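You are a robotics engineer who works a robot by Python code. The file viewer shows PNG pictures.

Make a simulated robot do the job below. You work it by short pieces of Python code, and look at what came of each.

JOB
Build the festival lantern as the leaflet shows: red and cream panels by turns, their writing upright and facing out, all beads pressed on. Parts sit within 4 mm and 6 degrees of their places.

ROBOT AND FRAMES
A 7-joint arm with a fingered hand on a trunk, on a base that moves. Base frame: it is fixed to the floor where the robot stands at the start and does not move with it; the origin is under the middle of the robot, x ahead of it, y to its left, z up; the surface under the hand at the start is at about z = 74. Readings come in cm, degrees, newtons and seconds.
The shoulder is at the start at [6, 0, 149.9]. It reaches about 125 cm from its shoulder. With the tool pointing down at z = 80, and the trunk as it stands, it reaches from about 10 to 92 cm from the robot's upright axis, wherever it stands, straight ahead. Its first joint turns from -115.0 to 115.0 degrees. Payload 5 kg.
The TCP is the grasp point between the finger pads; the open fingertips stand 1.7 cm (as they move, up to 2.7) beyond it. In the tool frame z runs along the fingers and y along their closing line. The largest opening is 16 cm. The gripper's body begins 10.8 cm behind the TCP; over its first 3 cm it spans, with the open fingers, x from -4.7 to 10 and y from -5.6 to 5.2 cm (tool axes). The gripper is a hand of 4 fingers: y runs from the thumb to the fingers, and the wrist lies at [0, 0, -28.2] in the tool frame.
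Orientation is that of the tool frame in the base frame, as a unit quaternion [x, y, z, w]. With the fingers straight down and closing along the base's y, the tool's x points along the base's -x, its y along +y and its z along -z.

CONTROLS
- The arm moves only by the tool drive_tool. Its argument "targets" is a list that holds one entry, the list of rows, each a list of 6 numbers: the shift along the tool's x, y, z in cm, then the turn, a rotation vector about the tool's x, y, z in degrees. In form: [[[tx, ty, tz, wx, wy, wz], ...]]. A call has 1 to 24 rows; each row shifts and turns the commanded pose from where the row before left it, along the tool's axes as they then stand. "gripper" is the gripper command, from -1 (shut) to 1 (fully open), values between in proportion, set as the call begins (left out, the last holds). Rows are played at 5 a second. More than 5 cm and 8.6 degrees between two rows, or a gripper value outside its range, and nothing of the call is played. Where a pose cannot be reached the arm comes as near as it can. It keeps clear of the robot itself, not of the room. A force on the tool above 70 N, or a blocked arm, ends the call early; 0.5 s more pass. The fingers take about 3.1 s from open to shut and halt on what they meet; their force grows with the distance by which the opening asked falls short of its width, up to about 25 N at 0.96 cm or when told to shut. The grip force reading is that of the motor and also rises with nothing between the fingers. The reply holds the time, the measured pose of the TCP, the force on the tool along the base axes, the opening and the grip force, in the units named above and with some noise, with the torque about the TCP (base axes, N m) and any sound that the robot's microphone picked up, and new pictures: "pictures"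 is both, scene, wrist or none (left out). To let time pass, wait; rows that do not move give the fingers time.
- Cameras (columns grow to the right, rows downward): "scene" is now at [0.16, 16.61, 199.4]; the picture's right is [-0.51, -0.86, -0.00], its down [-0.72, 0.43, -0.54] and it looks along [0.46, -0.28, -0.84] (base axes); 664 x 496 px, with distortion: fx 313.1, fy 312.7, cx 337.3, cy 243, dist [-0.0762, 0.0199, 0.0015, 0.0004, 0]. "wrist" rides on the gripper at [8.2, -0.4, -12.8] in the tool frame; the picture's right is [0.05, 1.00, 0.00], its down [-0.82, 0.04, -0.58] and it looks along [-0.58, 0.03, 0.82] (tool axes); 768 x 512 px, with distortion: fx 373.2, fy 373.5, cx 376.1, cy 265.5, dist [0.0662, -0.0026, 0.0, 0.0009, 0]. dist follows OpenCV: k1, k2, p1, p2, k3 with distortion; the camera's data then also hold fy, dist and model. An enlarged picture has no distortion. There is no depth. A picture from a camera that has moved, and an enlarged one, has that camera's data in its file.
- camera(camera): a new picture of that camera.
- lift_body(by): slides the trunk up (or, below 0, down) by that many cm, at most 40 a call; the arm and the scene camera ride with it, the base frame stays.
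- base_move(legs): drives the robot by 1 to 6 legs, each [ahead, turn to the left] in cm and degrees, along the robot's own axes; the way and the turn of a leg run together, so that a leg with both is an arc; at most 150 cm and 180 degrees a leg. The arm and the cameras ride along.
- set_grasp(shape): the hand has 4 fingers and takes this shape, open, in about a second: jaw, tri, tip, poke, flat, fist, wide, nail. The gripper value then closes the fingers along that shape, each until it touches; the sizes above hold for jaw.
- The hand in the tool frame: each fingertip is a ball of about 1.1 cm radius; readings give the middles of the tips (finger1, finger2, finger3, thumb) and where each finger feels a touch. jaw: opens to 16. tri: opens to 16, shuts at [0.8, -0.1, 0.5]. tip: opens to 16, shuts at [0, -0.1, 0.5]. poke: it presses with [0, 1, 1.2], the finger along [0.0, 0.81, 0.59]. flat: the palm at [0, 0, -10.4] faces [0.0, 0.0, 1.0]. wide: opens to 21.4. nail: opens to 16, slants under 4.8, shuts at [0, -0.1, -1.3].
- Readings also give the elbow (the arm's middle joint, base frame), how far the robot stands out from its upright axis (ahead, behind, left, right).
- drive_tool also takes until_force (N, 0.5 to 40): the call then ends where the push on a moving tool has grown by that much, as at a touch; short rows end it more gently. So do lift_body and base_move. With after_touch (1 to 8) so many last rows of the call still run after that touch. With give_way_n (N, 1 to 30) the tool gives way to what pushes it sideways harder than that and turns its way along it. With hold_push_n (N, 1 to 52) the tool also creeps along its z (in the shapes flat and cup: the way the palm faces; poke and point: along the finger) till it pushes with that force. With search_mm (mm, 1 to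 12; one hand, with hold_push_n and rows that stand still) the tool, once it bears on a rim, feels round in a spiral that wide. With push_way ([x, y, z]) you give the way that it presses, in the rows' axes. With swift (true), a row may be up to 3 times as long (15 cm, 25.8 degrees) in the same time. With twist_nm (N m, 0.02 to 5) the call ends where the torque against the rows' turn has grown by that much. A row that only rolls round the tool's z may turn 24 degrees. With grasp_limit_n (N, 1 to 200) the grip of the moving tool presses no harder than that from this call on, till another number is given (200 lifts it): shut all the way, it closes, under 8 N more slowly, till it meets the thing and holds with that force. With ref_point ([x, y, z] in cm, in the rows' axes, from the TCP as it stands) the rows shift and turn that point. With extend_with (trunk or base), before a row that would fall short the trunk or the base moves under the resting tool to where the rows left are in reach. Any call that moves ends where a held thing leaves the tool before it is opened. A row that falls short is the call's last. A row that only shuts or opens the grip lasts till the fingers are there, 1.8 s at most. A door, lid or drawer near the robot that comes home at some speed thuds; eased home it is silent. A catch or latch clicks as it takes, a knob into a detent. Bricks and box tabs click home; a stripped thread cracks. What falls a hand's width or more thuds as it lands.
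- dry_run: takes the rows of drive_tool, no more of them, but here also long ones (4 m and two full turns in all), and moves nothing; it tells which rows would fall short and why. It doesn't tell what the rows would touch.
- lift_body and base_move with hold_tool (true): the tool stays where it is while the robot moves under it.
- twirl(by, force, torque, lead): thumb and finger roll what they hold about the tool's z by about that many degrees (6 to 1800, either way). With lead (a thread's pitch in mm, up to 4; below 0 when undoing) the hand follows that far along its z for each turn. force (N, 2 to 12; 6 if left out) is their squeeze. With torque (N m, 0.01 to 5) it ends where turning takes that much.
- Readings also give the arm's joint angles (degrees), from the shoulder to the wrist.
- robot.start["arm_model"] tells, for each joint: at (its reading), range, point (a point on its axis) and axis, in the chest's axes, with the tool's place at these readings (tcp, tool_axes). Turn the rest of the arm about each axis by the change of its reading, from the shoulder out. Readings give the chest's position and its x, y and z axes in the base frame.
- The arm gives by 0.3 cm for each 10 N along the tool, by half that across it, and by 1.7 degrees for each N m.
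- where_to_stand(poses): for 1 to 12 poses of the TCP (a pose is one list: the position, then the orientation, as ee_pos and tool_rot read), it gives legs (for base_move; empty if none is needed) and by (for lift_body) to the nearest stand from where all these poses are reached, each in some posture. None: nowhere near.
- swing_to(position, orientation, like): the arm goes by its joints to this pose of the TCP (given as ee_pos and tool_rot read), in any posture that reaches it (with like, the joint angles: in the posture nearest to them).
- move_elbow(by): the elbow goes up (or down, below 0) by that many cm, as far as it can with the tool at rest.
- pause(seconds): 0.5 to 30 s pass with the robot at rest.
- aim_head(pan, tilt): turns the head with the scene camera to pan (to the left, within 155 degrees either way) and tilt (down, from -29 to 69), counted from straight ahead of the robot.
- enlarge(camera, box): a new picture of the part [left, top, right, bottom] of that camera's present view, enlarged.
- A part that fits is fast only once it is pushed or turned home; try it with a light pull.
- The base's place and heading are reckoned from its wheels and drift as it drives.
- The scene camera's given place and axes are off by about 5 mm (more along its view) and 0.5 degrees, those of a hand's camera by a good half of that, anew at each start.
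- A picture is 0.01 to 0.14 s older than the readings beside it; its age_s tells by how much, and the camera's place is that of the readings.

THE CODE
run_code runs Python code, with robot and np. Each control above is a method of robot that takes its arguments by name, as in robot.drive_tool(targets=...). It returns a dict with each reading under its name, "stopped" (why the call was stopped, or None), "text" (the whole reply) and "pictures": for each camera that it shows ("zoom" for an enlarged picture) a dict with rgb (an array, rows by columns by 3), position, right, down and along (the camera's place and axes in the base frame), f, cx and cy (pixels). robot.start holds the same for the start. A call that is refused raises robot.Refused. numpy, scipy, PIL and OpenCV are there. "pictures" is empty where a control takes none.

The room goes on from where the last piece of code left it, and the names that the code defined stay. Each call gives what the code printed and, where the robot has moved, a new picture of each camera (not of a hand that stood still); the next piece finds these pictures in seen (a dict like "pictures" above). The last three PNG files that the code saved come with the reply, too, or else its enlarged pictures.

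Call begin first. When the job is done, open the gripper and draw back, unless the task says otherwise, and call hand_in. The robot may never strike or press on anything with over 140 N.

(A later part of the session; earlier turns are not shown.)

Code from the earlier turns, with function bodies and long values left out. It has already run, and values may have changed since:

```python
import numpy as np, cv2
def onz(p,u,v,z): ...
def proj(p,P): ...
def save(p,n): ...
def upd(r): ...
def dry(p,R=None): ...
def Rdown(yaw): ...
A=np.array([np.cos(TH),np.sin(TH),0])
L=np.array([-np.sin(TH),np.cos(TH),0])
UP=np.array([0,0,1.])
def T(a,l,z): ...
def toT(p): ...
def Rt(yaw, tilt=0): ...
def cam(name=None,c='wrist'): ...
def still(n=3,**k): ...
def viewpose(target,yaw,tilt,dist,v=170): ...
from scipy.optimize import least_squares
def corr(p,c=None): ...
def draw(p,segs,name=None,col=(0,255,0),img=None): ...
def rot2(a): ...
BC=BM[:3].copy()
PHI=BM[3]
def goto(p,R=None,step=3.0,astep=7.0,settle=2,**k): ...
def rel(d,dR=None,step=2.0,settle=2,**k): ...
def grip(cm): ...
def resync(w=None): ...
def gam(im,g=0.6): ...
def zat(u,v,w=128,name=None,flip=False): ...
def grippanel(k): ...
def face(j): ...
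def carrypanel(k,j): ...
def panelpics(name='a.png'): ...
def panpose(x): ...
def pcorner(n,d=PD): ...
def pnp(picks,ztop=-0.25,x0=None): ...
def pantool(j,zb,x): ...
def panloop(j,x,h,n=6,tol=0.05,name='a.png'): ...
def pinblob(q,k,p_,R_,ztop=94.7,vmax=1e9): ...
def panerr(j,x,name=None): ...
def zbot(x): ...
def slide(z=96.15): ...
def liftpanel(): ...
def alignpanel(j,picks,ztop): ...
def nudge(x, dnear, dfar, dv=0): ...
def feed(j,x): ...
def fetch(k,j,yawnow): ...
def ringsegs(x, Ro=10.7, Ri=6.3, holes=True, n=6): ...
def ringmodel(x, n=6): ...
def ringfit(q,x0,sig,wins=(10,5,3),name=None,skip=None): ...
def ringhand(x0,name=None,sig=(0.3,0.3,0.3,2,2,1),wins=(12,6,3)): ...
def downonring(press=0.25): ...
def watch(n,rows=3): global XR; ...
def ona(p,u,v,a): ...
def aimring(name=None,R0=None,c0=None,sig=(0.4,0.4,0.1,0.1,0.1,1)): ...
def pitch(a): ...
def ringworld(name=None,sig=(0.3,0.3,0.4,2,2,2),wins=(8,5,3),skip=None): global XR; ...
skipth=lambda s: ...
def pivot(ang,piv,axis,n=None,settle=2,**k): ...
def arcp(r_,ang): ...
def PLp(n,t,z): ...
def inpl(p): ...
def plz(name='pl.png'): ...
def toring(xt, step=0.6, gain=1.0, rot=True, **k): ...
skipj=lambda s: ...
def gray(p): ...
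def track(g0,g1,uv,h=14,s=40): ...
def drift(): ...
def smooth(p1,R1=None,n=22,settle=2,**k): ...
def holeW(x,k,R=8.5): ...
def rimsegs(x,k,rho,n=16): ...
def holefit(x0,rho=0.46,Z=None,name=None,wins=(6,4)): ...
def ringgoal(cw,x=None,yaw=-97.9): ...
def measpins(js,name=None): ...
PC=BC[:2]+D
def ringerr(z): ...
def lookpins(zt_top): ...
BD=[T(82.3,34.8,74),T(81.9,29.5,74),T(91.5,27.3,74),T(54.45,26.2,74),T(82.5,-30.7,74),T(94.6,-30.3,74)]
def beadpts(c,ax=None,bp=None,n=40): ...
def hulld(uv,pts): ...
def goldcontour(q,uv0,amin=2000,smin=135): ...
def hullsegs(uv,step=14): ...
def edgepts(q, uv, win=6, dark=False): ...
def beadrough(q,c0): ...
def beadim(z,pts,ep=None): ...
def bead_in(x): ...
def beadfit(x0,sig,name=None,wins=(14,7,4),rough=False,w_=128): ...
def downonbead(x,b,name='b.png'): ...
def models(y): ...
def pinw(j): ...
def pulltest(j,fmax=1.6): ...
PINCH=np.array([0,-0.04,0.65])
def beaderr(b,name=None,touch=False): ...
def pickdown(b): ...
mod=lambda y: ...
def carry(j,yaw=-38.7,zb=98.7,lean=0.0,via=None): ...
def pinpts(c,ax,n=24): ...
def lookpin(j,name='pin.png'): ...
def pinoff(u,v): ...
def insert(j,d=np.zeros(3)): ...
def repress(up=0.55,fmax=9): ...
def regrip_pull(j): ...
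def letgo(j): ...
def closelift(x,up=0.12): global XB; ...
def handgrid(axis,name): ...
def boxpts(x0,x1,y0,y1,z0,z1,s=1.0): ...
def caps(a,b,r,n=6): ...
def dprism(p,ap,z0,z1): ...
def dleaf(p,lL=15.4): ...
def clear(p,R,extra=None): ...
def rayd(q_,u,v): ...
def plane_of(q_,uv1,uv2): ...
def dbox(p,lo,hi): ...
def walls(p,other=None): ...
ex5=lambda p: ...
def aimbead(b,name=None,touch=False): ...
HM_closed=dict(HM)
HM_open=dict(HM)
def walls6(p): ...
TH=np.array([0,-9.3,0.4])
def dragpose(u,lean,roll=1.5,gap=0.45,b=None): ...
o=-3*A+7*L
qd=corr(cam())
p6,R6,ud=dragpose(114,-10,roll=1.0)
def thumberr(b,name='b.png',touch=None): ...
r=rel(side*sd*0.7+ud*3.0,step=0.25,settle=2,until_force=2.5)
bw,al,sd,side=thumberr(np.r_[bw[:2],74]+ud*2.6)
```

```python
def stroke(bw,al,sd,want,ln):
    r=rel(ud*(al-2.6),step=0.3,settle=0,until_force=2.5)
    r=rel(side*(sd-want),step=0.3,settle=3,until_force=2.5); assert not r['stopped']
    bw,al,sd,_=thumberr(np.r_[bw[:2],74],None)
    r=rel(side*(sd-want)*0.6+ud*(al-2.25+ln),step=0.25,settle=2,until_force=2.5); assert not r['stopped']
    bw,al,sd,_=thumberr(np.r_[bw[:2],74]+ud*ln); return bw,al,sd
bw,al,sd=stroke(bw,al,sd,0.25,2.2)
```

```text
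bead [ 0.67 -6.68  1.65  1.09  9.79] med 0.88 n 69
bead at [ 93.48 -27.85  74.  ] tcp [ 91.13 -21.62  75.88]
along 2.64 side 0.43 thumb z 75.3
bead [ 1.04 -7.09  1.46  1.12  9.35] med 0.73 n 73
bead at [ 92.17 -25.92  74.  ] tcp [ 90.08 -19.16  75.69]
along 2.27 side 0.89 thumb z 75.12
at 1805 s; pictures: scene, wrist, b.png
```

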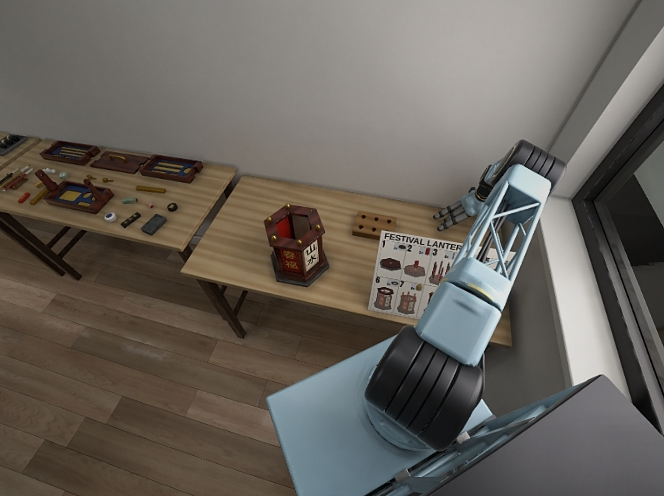

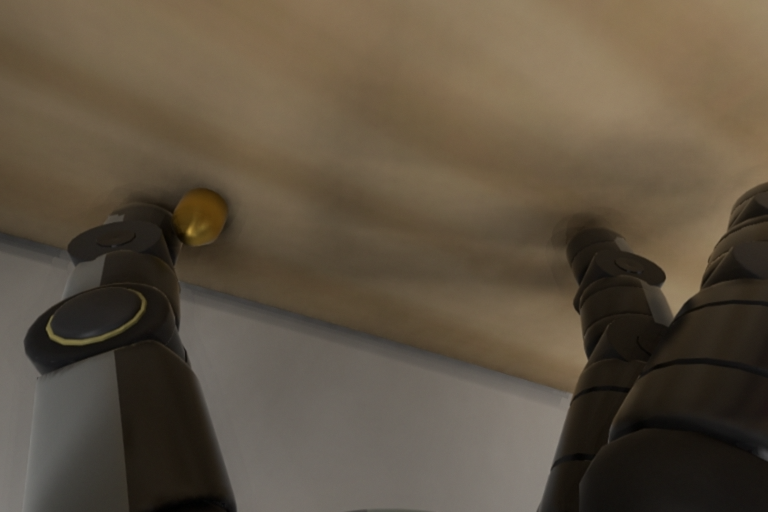

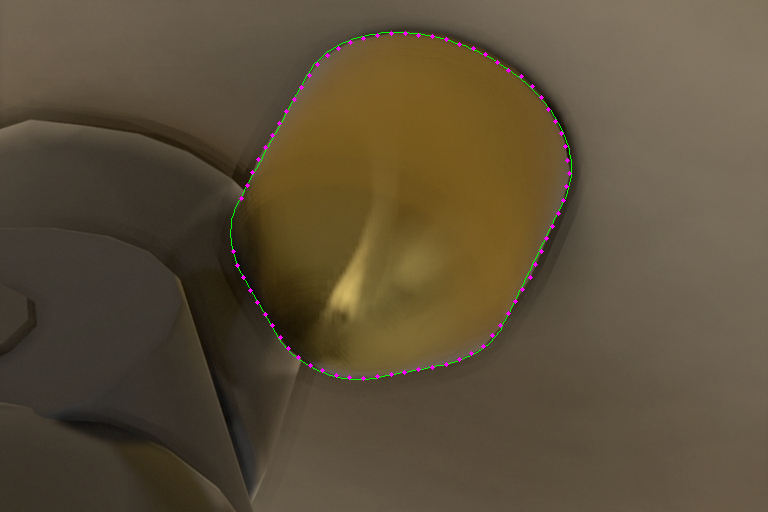

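```python
r=rel([0,0,0.08],settle=0)
for i in range(2):
    bw,al,sd=stroke(bw,al,sd,0.25,2.0)
HM=dict(HM_closed); b6=np.r_[bw[:2],74]
res=[]
for yaw in np.arange(20,110,5):
    for lean in (-6,-3,0):
        R_=Rt(yaw,lean); c_=clear(b6+[0,0,1.2]-R_.apply(PINCH),R_,walls6); res.append((c_[0][0]-0.15*abs(lean),float(yaw),lean,c_))
for r_ in sorted(res,key=lambda r:-r[0])[:6]: print(r_[1:])
```

```text
bead [ 0.33 -6.75  1.85  1.19  9.68] med 0.71 n 70
bead at [ 92.39 -25.84  74.  ] tcp [ 89.67 -19.69  76.05]
along 2.56 side 0.04 thumb z 75.47
bead [ 0.23 -7.09  1.82  1.14  9.81] med 0.6 n 71
bead at [ 91.84 -24.09  74.  ] tcp [ 88.89 -17.67  76.01]
along 2.22 side -0.05 thumb z 75.42
bead [ 0.5  -6.78  1.77  1.1   9.79] med 0.73 n 68
bead at [ 91.74 -24.08  74.  ] tcp [ 89.2  -17.84  75.95]
along 2.55 side 0.26 thumb z 75.37
bead [ 0.38 -7.12  1.83  1.04  9.84] med 0.87 n 66
bead at [ 91.   -22.07  74.  ] tcp [ 88.17 -15.56  76.02]
along 2.19 side 0.1 thumb z 75.46
(50.0, -6, [(1.7, 'block/wall'), (2.5, 'spare/wall'), (3.0, 'palm/wall')])
(55.0, -6, [(1.6, 'block/wall'), (2.7, 'palm/wall'), (3.3, 'spare/wall')])
(45.0, -6, [(1.5, 'spare/wall'), (1.6, 'block/wall'), (2.5, 'palm/wall')])
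(60.0, -6, [(1.5, 'block/wall'), (2.3, 'palm/wall'), (3.6, 'wrist/wall')])
(65.0, -6, [(1.5, 'block/wall'), (1.9, 'palm/wall'), (3.5, 'wrist/wall')])
(70.0, -6, [(1.5, 'block/wall'), (1.5, 'palm/wall'), (3.4, 'thumb/wall')])
at 1814 s; pictures: scene, wrist, b.png
```

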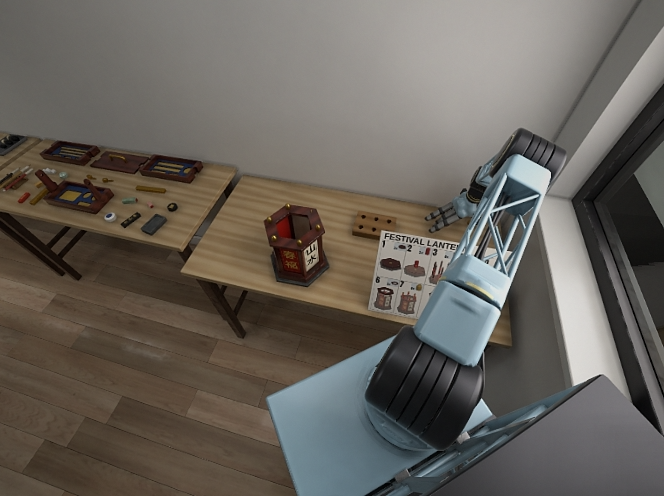

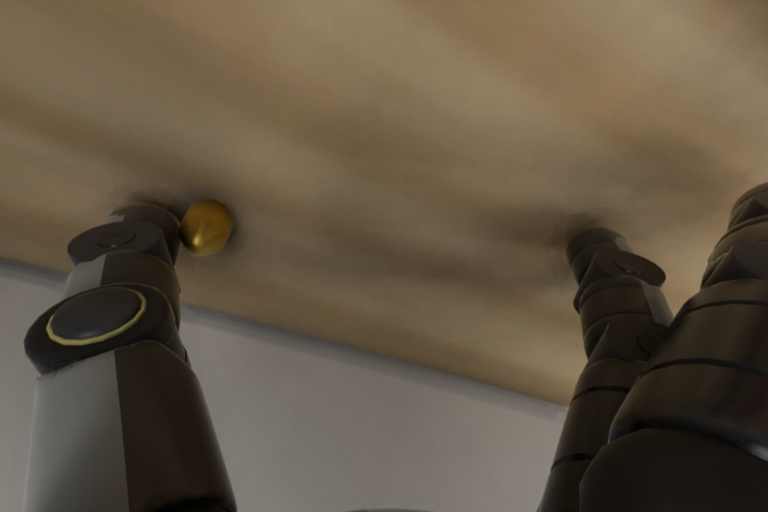

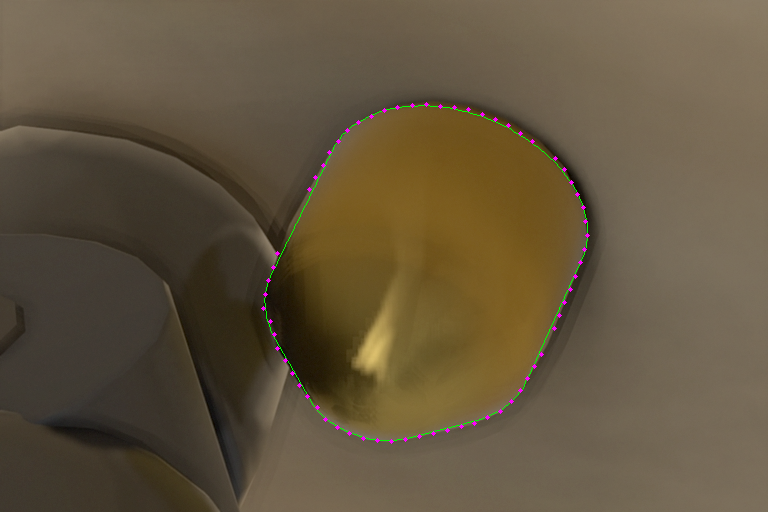

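```python
for i in range(2):
    bw,al,sd=stroke(bw,al,sd,0.32,2.0)
b6=np.r_[bw[:2],74]; R7=Rt(55,-2); print(clear(b6+[0,0,1.2]-R7.apply(PINCH),R7,walls6))
r=rel(-0.5*ud,settle=0); r=rel([0,0,4.0],step=0.8,settle=1)
r=still(13,gripper=grip(3.5)); print(r['finger_gap'])
r=goto(b6+[0,0,4.6]-R7.apply(PINCH),R7,step=0.5,astep=2,settle=3,until_force=3); print(r['stopped'],toT(r['elbow']))
x,bw,e_=beaderr(b6,'b.png')
```

```text
bead [ 0.57 -6.59  1.83  1.15  9.87] med 0.85 n 67
bead at [ 90.99 -22.16  74.  ] tcp [ 88.56 -16.07  76.04]
along 2.74 side 0.31 thumb z 75.45
bead [ 0.71 -7.16  1.85  1.06  9.81] med 0.98 n 69
bead at [ 90.32 -20.38  74.  ] tcp [ 87.77 -13.7   76.1 ]
along 2.16 side 0.43 thumb z 75.52
bead [ 0.5  -6.72  1.9   1.11  9.86] med 1.2 n 64
bead at [ 90.28 -20.42  74.  ] tcp [ 87.72 -14.25  76.1 ]
along 2.61 side 0.22 thumb z 75.52
bead [ 0.64 -7.14  1.9   1.06  9.91] med 1.06 n 70
bead at [ 89.34 -18.51  74.  ] tcp [ 86.75 -11.88  76.12]
along 2.19 side 0.36 thumb z 75.55
[(2.3, 'block/wall'), (3.3, 'wrist/wall'), (3.6, 'palm/wall')]
3.45
None [ 51.94  -9.7  135.1 ]
bead [-0.01 -0.15  5.26  0.31  1.85] med 0.7 n 48
bead at [ 89.27 -18.59  74.  ] tcp [ 89.08 -18.49  79.25]
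err [ 0.17 -0.07 -4.6 ]
at 1834 s; pictures: scene, wrist, b.png
```

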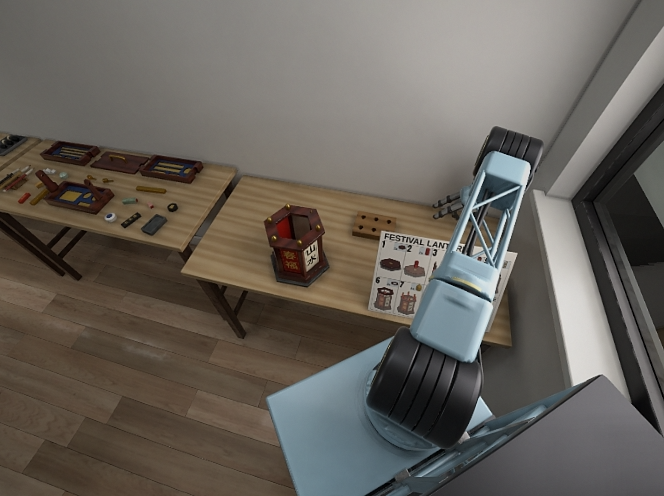

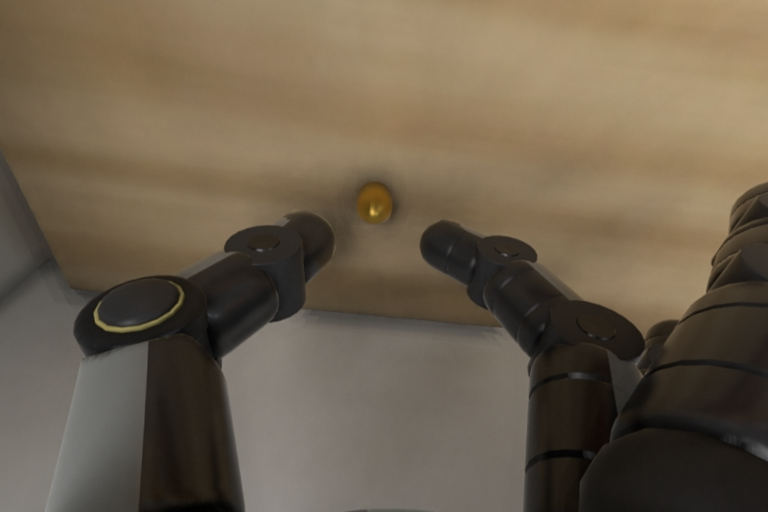

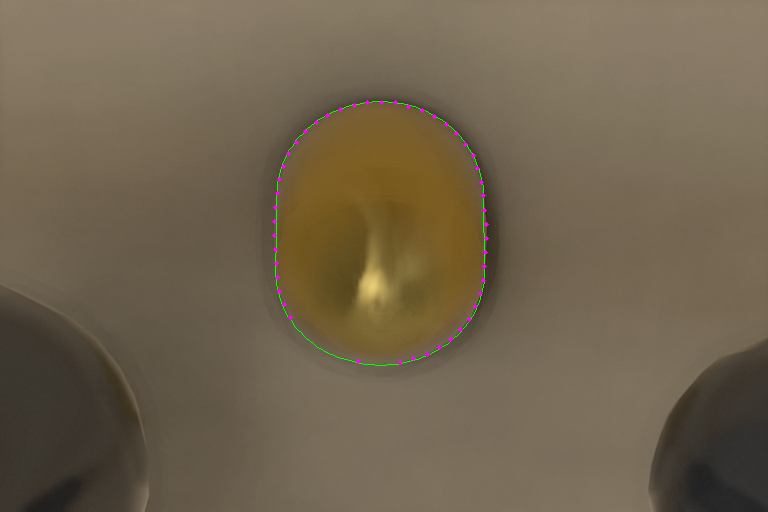

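```python
x,e_=pickdown(np.r_[bw[:2],74])
assert np.hypot(*e_[:2])<0.2
closelift(x,up=0.08)
```

```text
bead [-0.01 -0.15  5.25  0.31  1.84] med 0.67 n 50
bead at [ 89.27 -18.6   74.  ] tcp [ 89.08 -18.49  79.25]
err [ 0.17 -0.07 -4.6 ]
bead [-0.11 -0.08  2.75  0.36  1.98] med 0.67 n 58
bead at [ 89.38 -18.58  74.  ] tcp [ 89.17 -18.53  76.76]
err [ 0.19 -0.01 -2.11]
STOPPED/RESYNC: stopped in row 11: the force on the tool changed by as much as was asked; the commanded pose now lies on the row's line, as far along as the tool got [ 0.02 -0.    0.69  0.24 -0.14  0.37] []
[-0.12, 0.18, 0.53] [None, None, None, [0.84, -3.39, 1.91]]
table by touch 73.94193571527991
bead [ 0.16 -0.08  1.87  0.33  1.95] med 0.44 n 65
bead at [ 89.31 -18.53  73.94] tcp [ 89.4  -18.45  75.82]
err [-0.11 -0.04 -1.23]
table by touch 74.11408243623137
bead [ 0.11 -0.04  1.87  0.33  1.94] med 0.39 n 64
bead at [ 89.27 -18.53  74.11] tcp [ 89.32 -18.5   75.99]
err [-0.07 -0.   -1.23]
1.29 6.3 [None, [0.03, 0.75, 0.71], None, [0.0, -1.02, 0.53]]
None 1.29 5.9 [0.3, -0.4, -0.1] [-0.05, 1.53, 0.68] [0.01, -2.0, 0.36] [None, [-0.02, 0.76, 0.68], None, [-0.04, -0.91, 0.49]]
bead [ 0.07 -0.09  1.94  5.13  1.79] med 0.86 n 31
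at 1846 s; pictures: scene, wrist, b0.png, b.png
```

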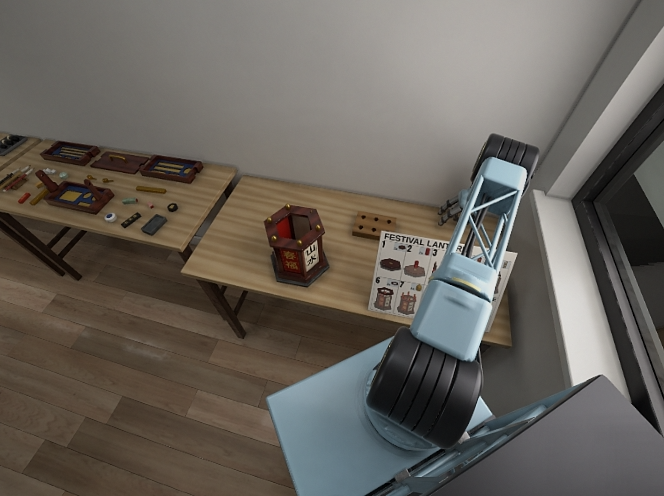

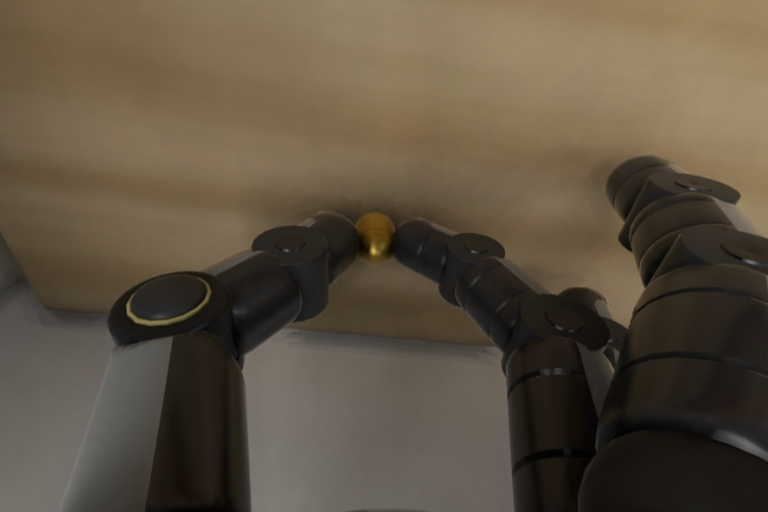

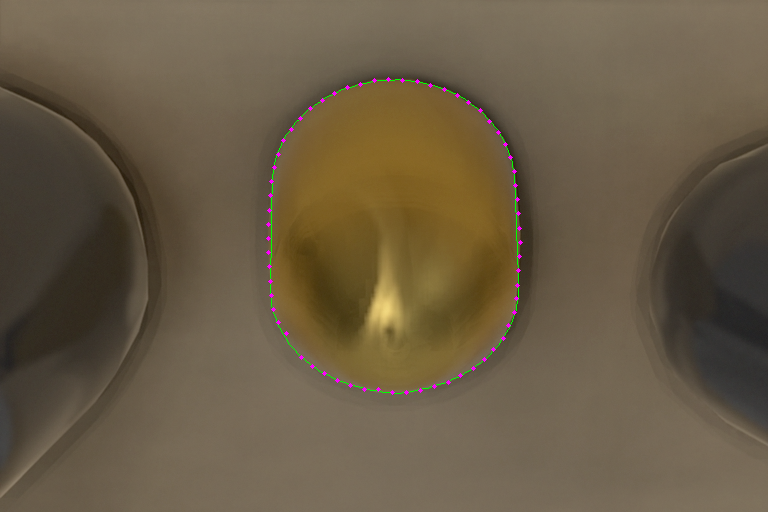

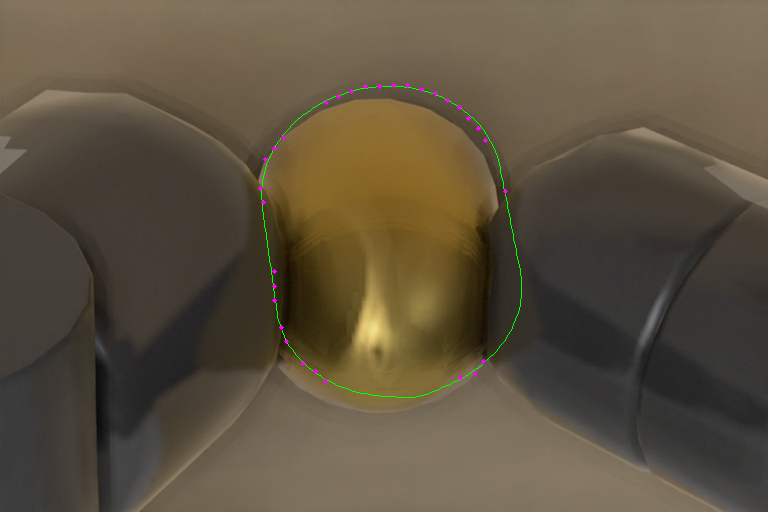

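```python
XB=beadfit([-0.03,-0.15,1.92,0.3,1.9],[0.3,0.3,0.004,1,0.5],wins=(7,5,4))
r=smooth(T(83,-14,90),n=14,settle=0)
r=smooth(T(78,-5,106),Rt(15,-2),n=16,settle=0)
carry(4,-50,zb=98.9,lean=-1.9)
x=beadfit(XB,[0.3,0.3,0.004,1,1],'b.png',wins=(7,5,4)); XB[:2]=x[:2]
z=lookpin(4)
```

```text
bead [-0.03 -0.11  1.92 -1.32  1.81] med 0.58 n 44
None 1.28 6.0 [-0.05, 1.53, 0.68] [0.01, -2.0, 0.36] [None, [0.02, 0.82, 0.67], None, [0.01, -0.87, 0.43]]
bead [-0.07 -0.12  1.92  1.13  0.96] med 0.23 n 19
pin(model)-bead [-0.12 -0.06  0.  ] height 2.82 tip px 405 279
at 1860 s; pictures: scene, wrist, b.png, pin.png
```

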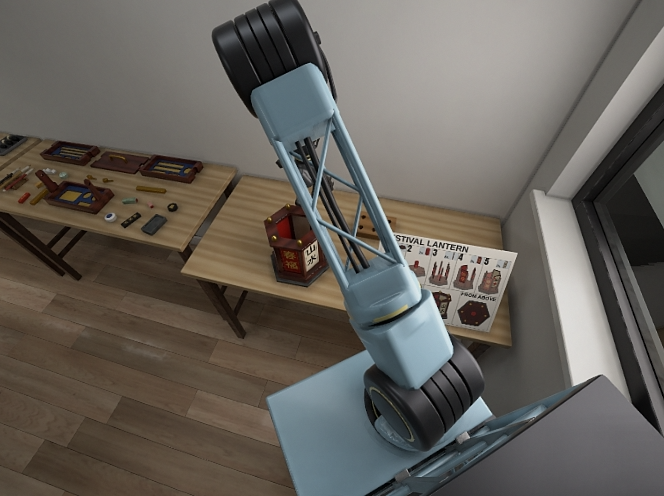

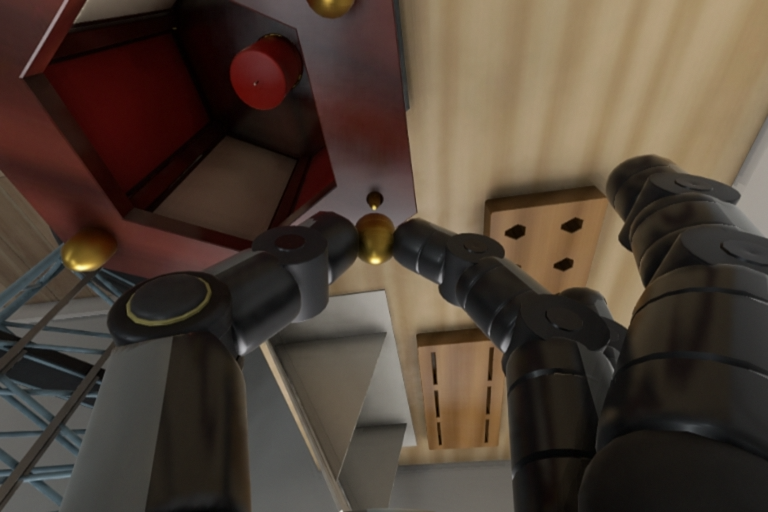

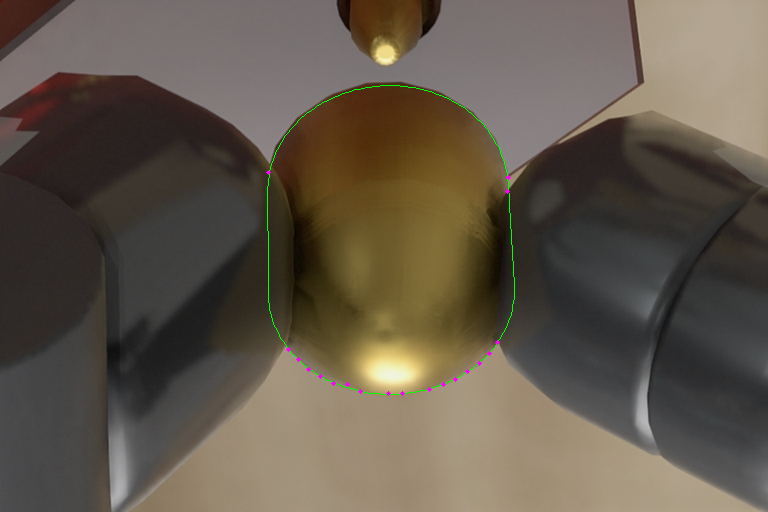

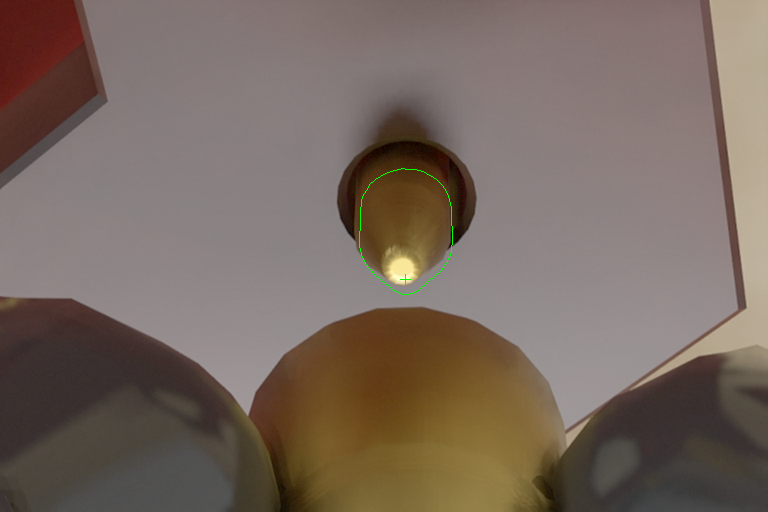

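```python
XB[0]=-0.045
d=pinoff(401,271)
r=rel(d*0.8-1.0*UP,step=0.3,settle=3,until_force=2.5); print(r['stopped'])
z=lookpin(4)
```

```text
pin - bead [-0.02  0.06  0.  ]
None
pin(model)-bead [ 0.04 -0.22  0.  ] height 1.86 tip px 373 259
at 1862 s; pictures: scene, wrist, pin.png
```

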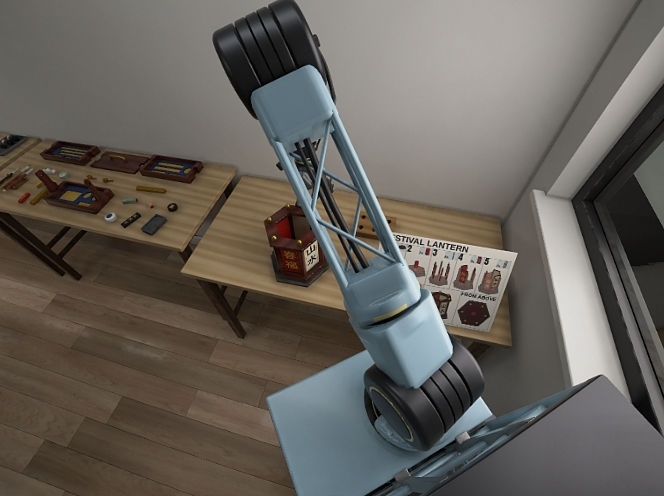

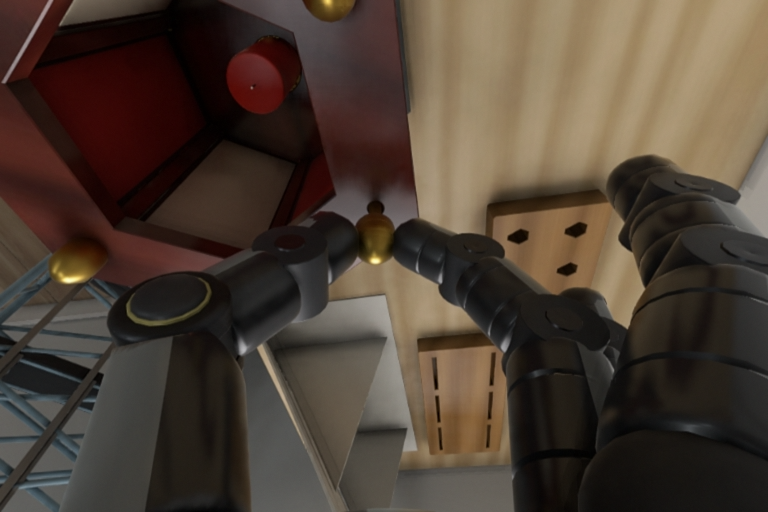

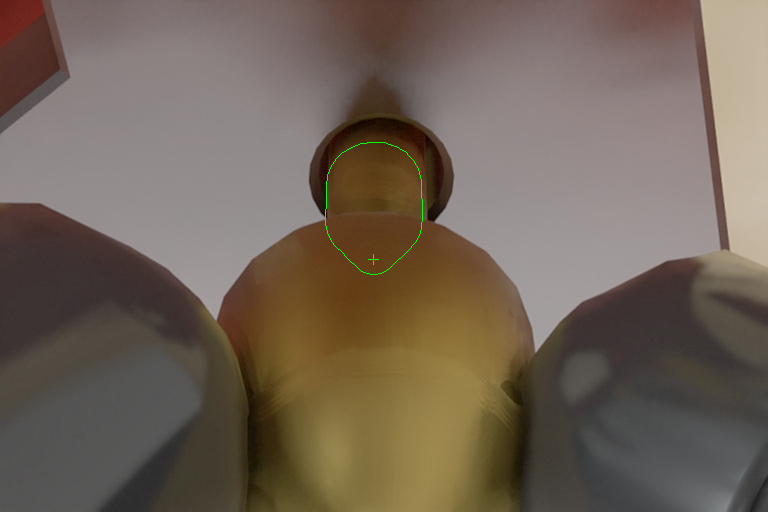

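```python
ok=insert(4,0.6*pinoff(377,252))
```

```text
pin - bead [0.03 0.04 0.  ]
stage 1 None [-0.2, -0.4, -0.5] height 0.08 [None, [-0.05, 0.7, 0.69], None, [0.1, -0.96, 0.53]]
[-0.47, 0.08, 1.87] height 0.06 5.7 [None, [0.0, 0.72, 0.71], None, [-0.03, -1.13, 0.64]]
[0.0, -0.11, 3.04] height 0.06 6.0 [None, [0.01, 0.72, 0.66], None, [-0.03, -1.21, 0.77]]
[0.72, -0.41, 3.33] height 0.04 5.6 [None, [-0.03, 0.84, 0.73], None, [0.09, -1.21, 0.79]]
SOUND ['heard: snap']
[0.22, -0.59, 7.61] height 0.02 5.7 [None, [0.02, 0.8, 0.63], None, [0.09, -1.49, 0.98]]
snap True
bead [-0.06 -0.08  1.92  0.19  3.38] med 0.48 n 41
at 1871 s; pictures: scene, wrist, b.png
```

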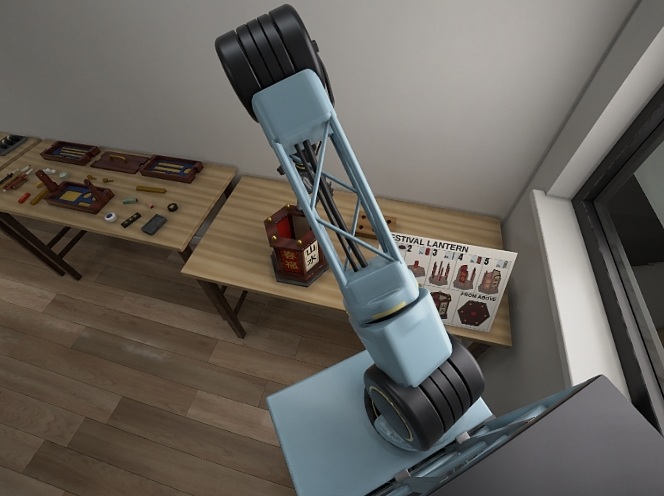

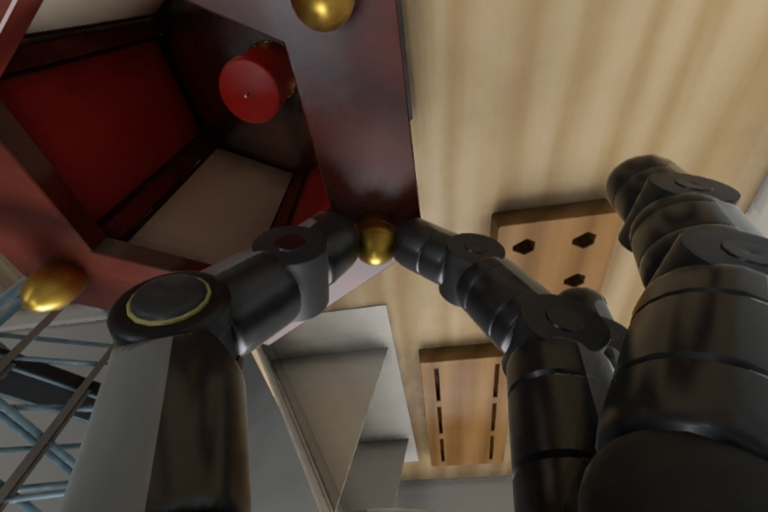

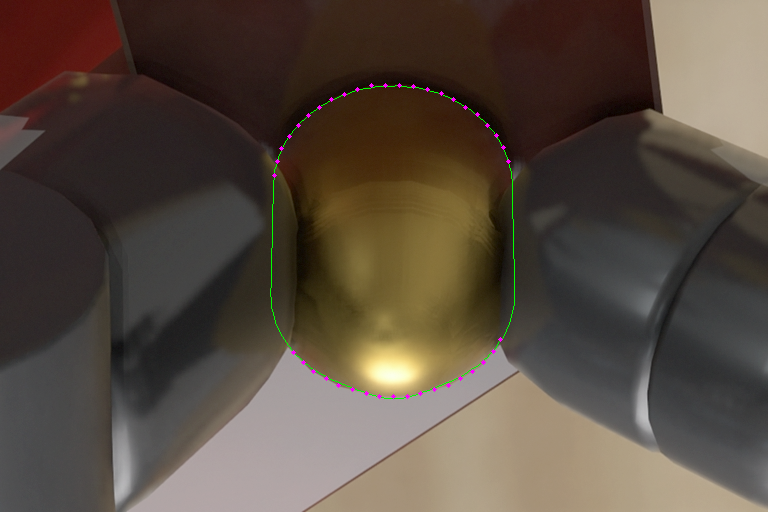

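```python
r=rel([0,0,0.2],settle=1)
o=pulltest(4,1.2); letgo(4)
r=rel([0,0,5.0],step=1.5,settle=0)
r=still(12,gripper=1.0)
tgt=np.r_[BC[:2],92]
for yaw,tilt,dist in ((-38.7,-30,30),(-128.7,-30,30),(141.3,-25,30),(51.3,-25,30)):
    p_,R_=viewpose(tgt,yaw,tilt,dist,v=230); print(yaw,toT(p_),toT(p_+R_.apply([0,0,-28])),clear(p_,R_,walls6))
```

```text
pull [(0.81, 1.98), (0.81, 1.98), (-1.34, 1.95)]
STOPPED/RESYNC: stopped in row 6: the force on the tool changed by as much as was asked; the commanded pose now lies on the row's line, as far along as the tool got [ 0.12  0.02  0.11 -0.15  0.07 -0.09] []
3.63 [0.0, -0.09, 0.58]
-38.7 [ 54.9   56.2  100.08] [ 54.9   70.2  124.33] [(2.3, 'thumb/lantern'), (2.7, 'f2/lantern'), (4.4, 'spare/lantern')]
-128.7 [ 66.95  43.36 100.08] [ 80.95  43.36 124.33] [(2.6, 'f2/lantern'), (2.6, 'thumb/lantern'), (4.6, 'spare/lantern')]
141.3 [ 54.1   32.07 101.13] [ 54.1   20.23 126.51] [(2.4, 'thumb/lantern'), (2.7, 'f2/lantern'), (4.4, 'spare/lantern')]
51.3 [ 42.81  44.16 101.13] [ 30.98  44.16 126.51] [(2.5, 'f2/lantern'), (2.6, 'thumb/lantern'), (4.7, 'spare/lantern')]
at 1886 s; pictures: scene, wrist, b.png
```

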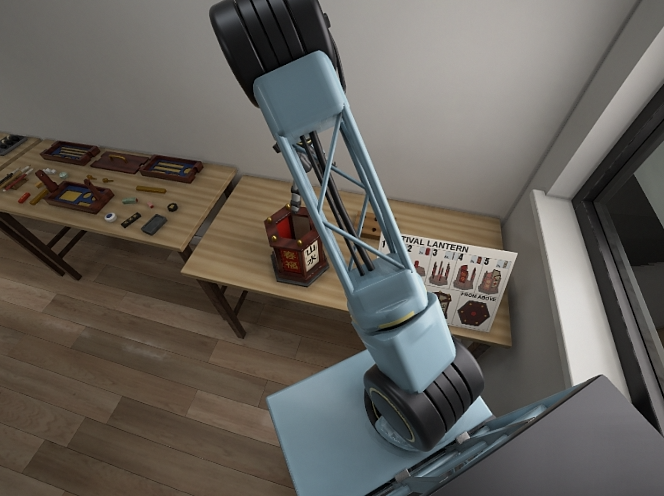

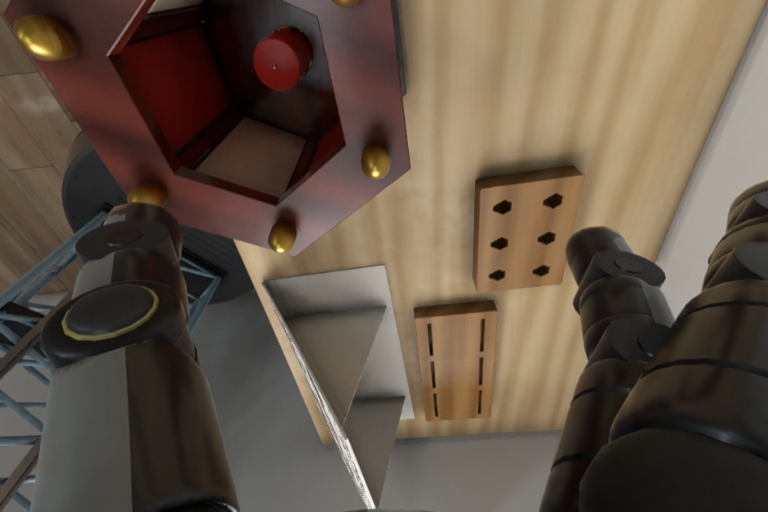

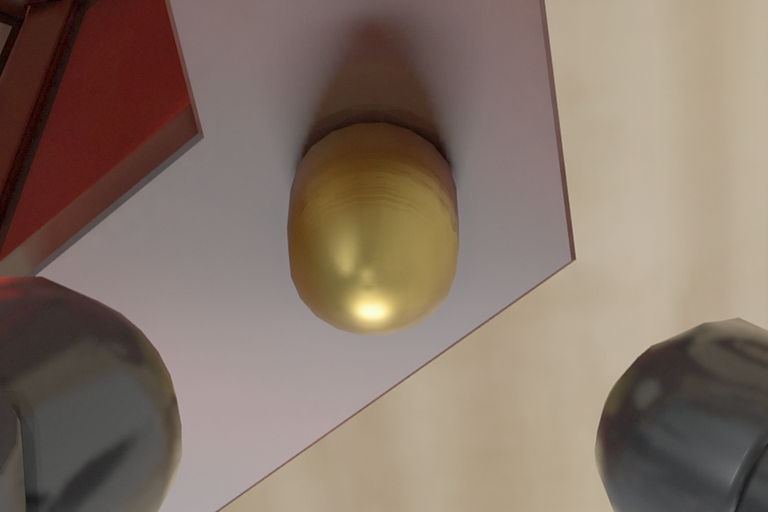

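```python
HM=dict(HM_open)
p_,R_=viewpose(np.r_[BC[:2],94],1.3,-44,40,v=250); print(toT(p_),toT(p_+R_.apply([0,0,-28])),clear(p_,R_,walls6)); print(dry(p_,R_))
r=goto(T(48,55,112),Rt(-10,-10),step=2.5,astep=6,settle=0)
r=goto(p_+8*UP,R_,step=2.0,astep=5,settle=0,until_force=8); assert not r['stopped']
r=goto(p_,R_,step=1.5,settle=3,until_force=6); print(r['stopped'])
w=corr(cam()); save(gam(w['rgb'],0.7)[::-1,::-1],'w.png')
uv=proj(w,np.r_[BC[:2],96]); z=corr(zat(uv[0],uv[1],270)); save(gam(z['rgb'],0.65)[::-1,::-1],'top.png')
uv=proj(w,np.r_[BC[:2],79]); z2=corr(zat(uv[0],uv[1],270)); save(gam(z2['rgb'],0.65)[::-1,::-1],'bot.png')
```

```text
[39.27 62.53 99.54] [ 26.77  77.43 119.68] [(11.9, 'thumb/lantern'), (13.5, 'spare/lantern'), (14.7, 'f2/lantern')]
every row is in reach
fingertips at the last pose, as now bent (base frame): [[82.1, 27.6, 98.6], [78.7, 23.9, 99.1], [82.1, 23.3, 102.7], [60.4, 23.7, 99.3]]
None
None
at 1897 s; pictures: scene, wrist, w.png, top.png, bot.png
```

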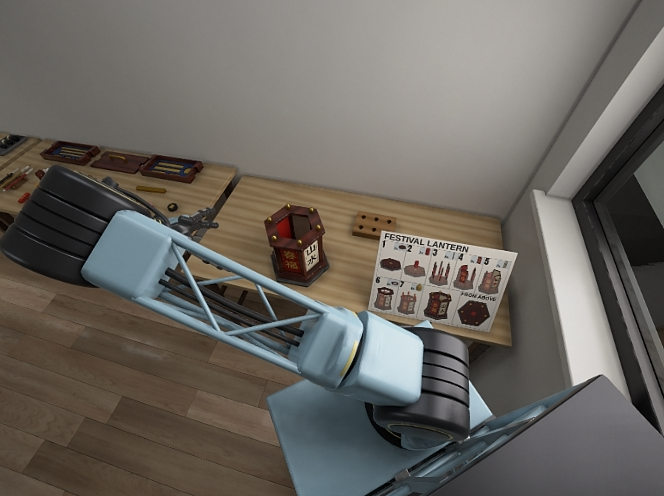

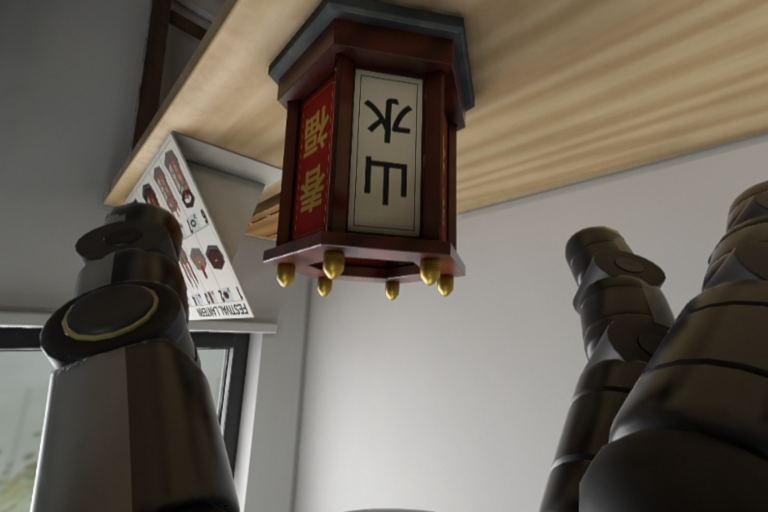

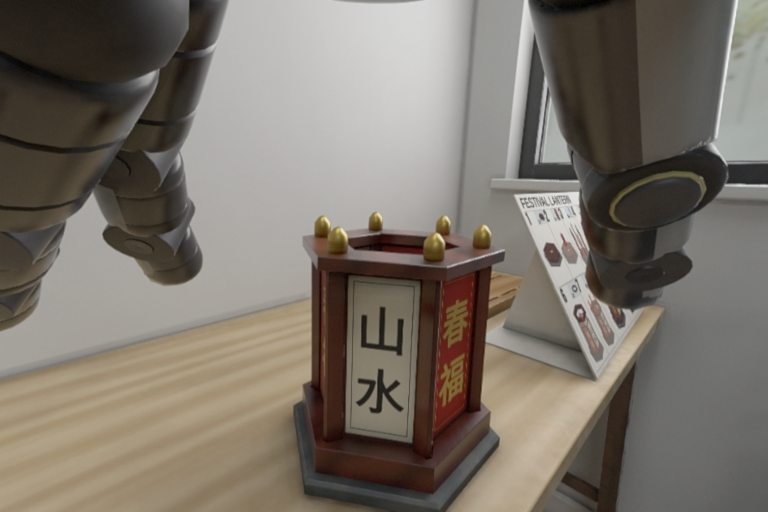

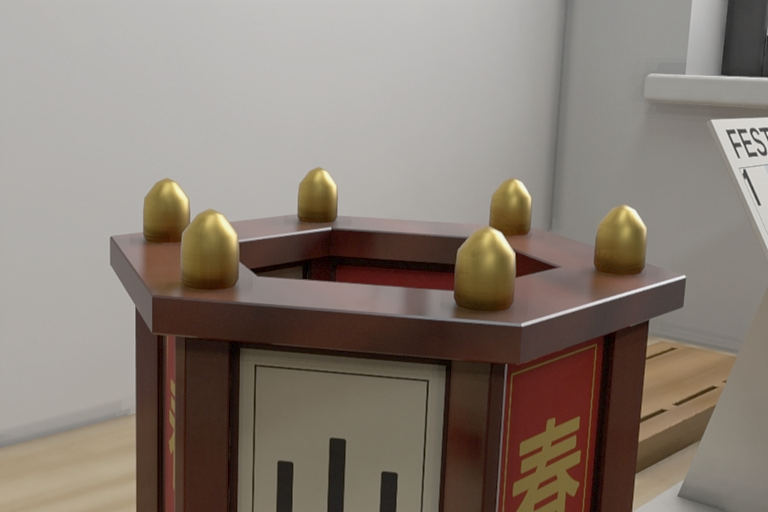

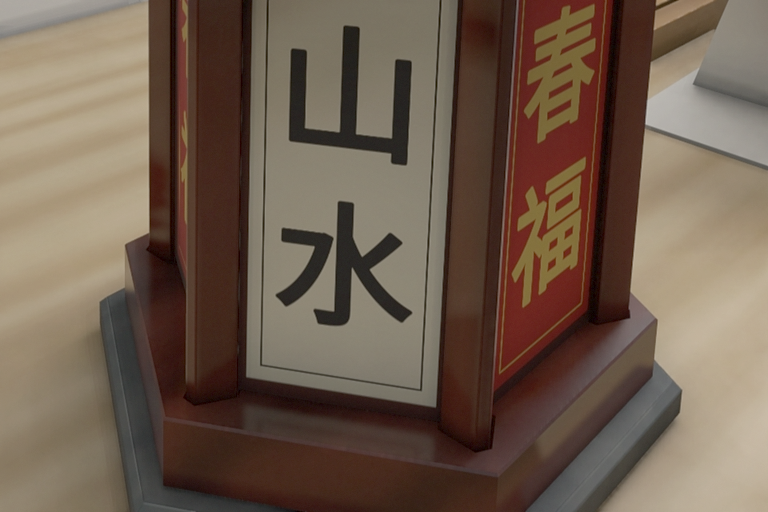

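```python
im=gam(z['rgb'],0.65).copy(); out=[]
for j in range(6):
    zz=corr(zat(*proj(w,pinw(j)+[0,0,1.1]),48)); c0=pinw(j); lat=np.cross(UP,c0-zz['position']); lat/=np.linalg.norm(lat); y=np.zeros(2)
    mod=lambda y:beadpts(c0+y[0]*lat+y[1]*UP)
    for wn in (30,14,6):
        img=cv2.GaussianBlur(zz['rgb'],(0,0),1.5); hsv=cv2.cvtColor(img,cv2.COLOR_RGB2HSV); m=((hsv[...,0]>=14)&(hsv[...,0]<=35)&(hsv[...,1]>90)).astype(np.uint8)
        cn=max(cv2.findContours(cv2.morphologyEx(m,cv2.MORPH_CLOSE,np.ones((9,9),np.uint8)),cv2.RETR_EXTERNAL,cv2.CHAIN_APPROX_NONE)[0],key=cv2.contourArea)[::4,0].astype(float)
        cn=cn[cn[:,1]>np.percentile(cn[:,1],35)]
        s=least_squares(lambda y:hulld(proj(zz,mod(y)),cn),y,loss='cauchy',f_scale=2.0); y=s.x
    out.append(y.round(2).tolist()); cv2.polylines(im,[np.round(hullsegs(proj(z,beadpts(c0)),4)).astype(np.int32)],True,(0,255,0),1)
print('bead lateral, height offsets',out)
Vv=np.array([np.r_[PC+10.71*rot2(PHI+60*k)[:,0],0] for k in range(7)])
for h in (94.7,95.9): im=draw(z,np.stack([Vv[:-1],Vv[1:]],1)+[0,0,h],img=im)
save(im[::-1,::-1],'top.png')
zl=robot.enlarge(camera='scene',box=[360,222,525,340])['pictures']['zoom']; save(cv2.resize(zl['rgb'],None,fx=1.6,fy=1.6),'leaf.png')
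zl=robot.enlarge(camera='scene',box=[235,195,365,293])['pictures']['zoom']; save(cv2.resize(gam(zl['rgb'],0.75),None,fx=1.3,fy=1.3),'lan.png')
```

```text
bead lateral, height offsets [[-0.03, 0.22], [-0.07, 0.14], [-0.09, 0.09], [-0.06, 0.06], [-0.05, 0.22], [-0.05, 0.12]]
at 1897 s; pictures: top.png, leaf.png, lan.png
```

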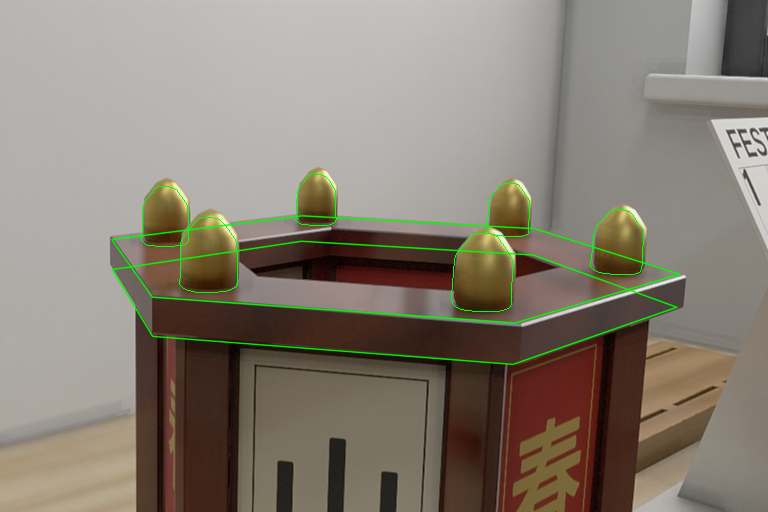

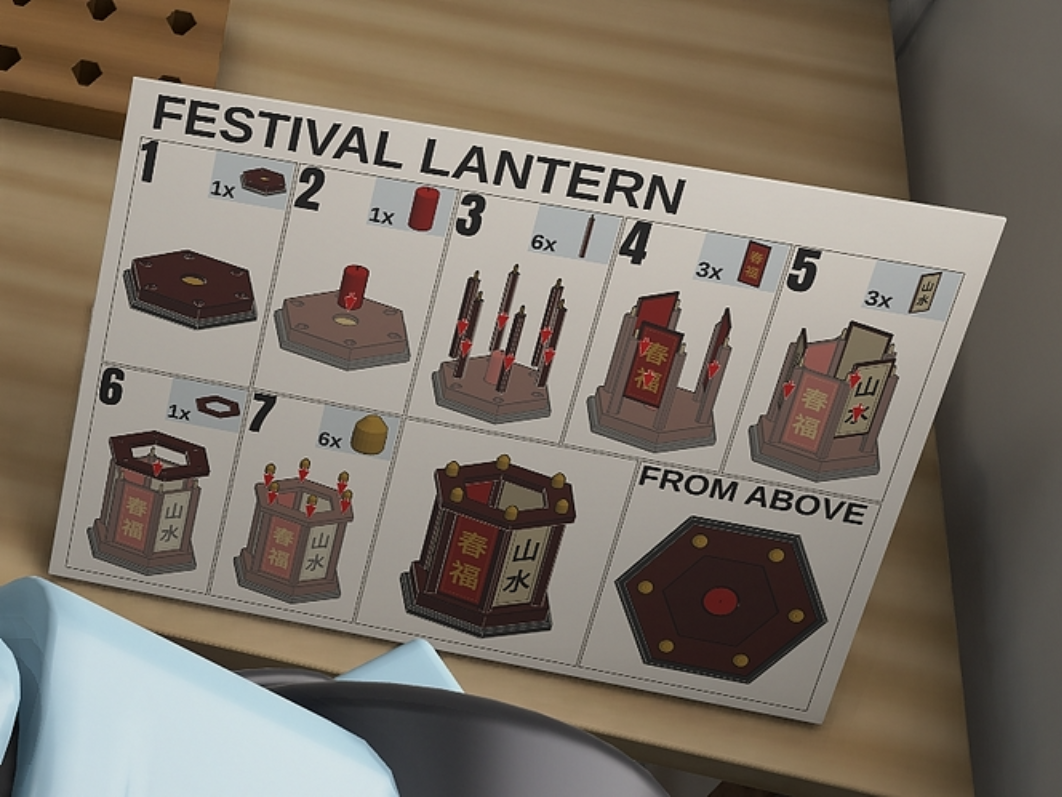

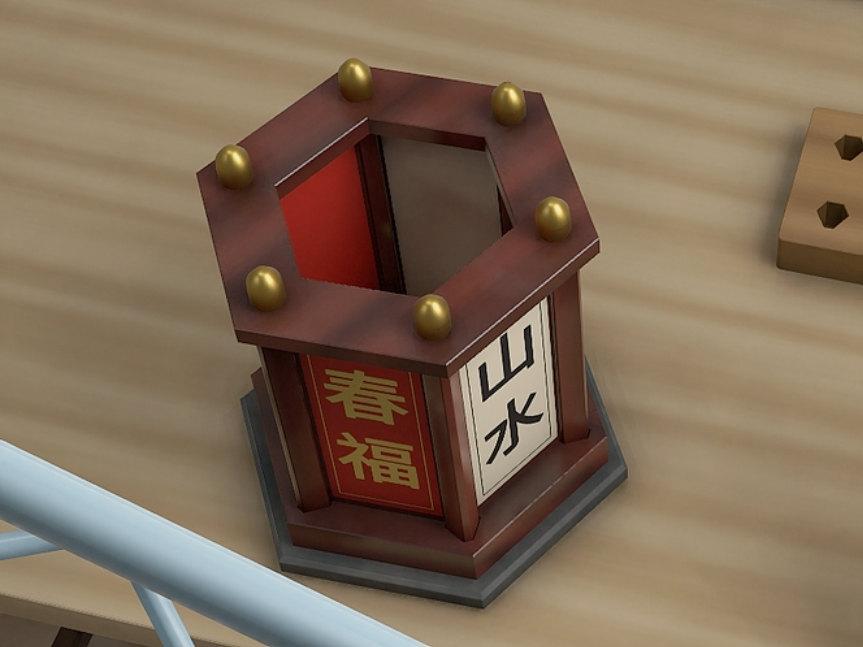

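```python
ims=[]
for j in range(6):
    zz=corr(zat(*proj(w,pinw(j)+[0,0,1.0]),60)); im=gam(zz['rgb'],0.55)[::-1,::-1][:,128:640].copy(); cv2.putText(im,str(j),(10,30),0,1,(0,0,255),2); ims.append(im)
save(np.vstack([np.hstack(ims[:3]),np.hstack(ims[3:])]),'feet.png')
```

```text
at 1897 s; pictures: feet.png
```

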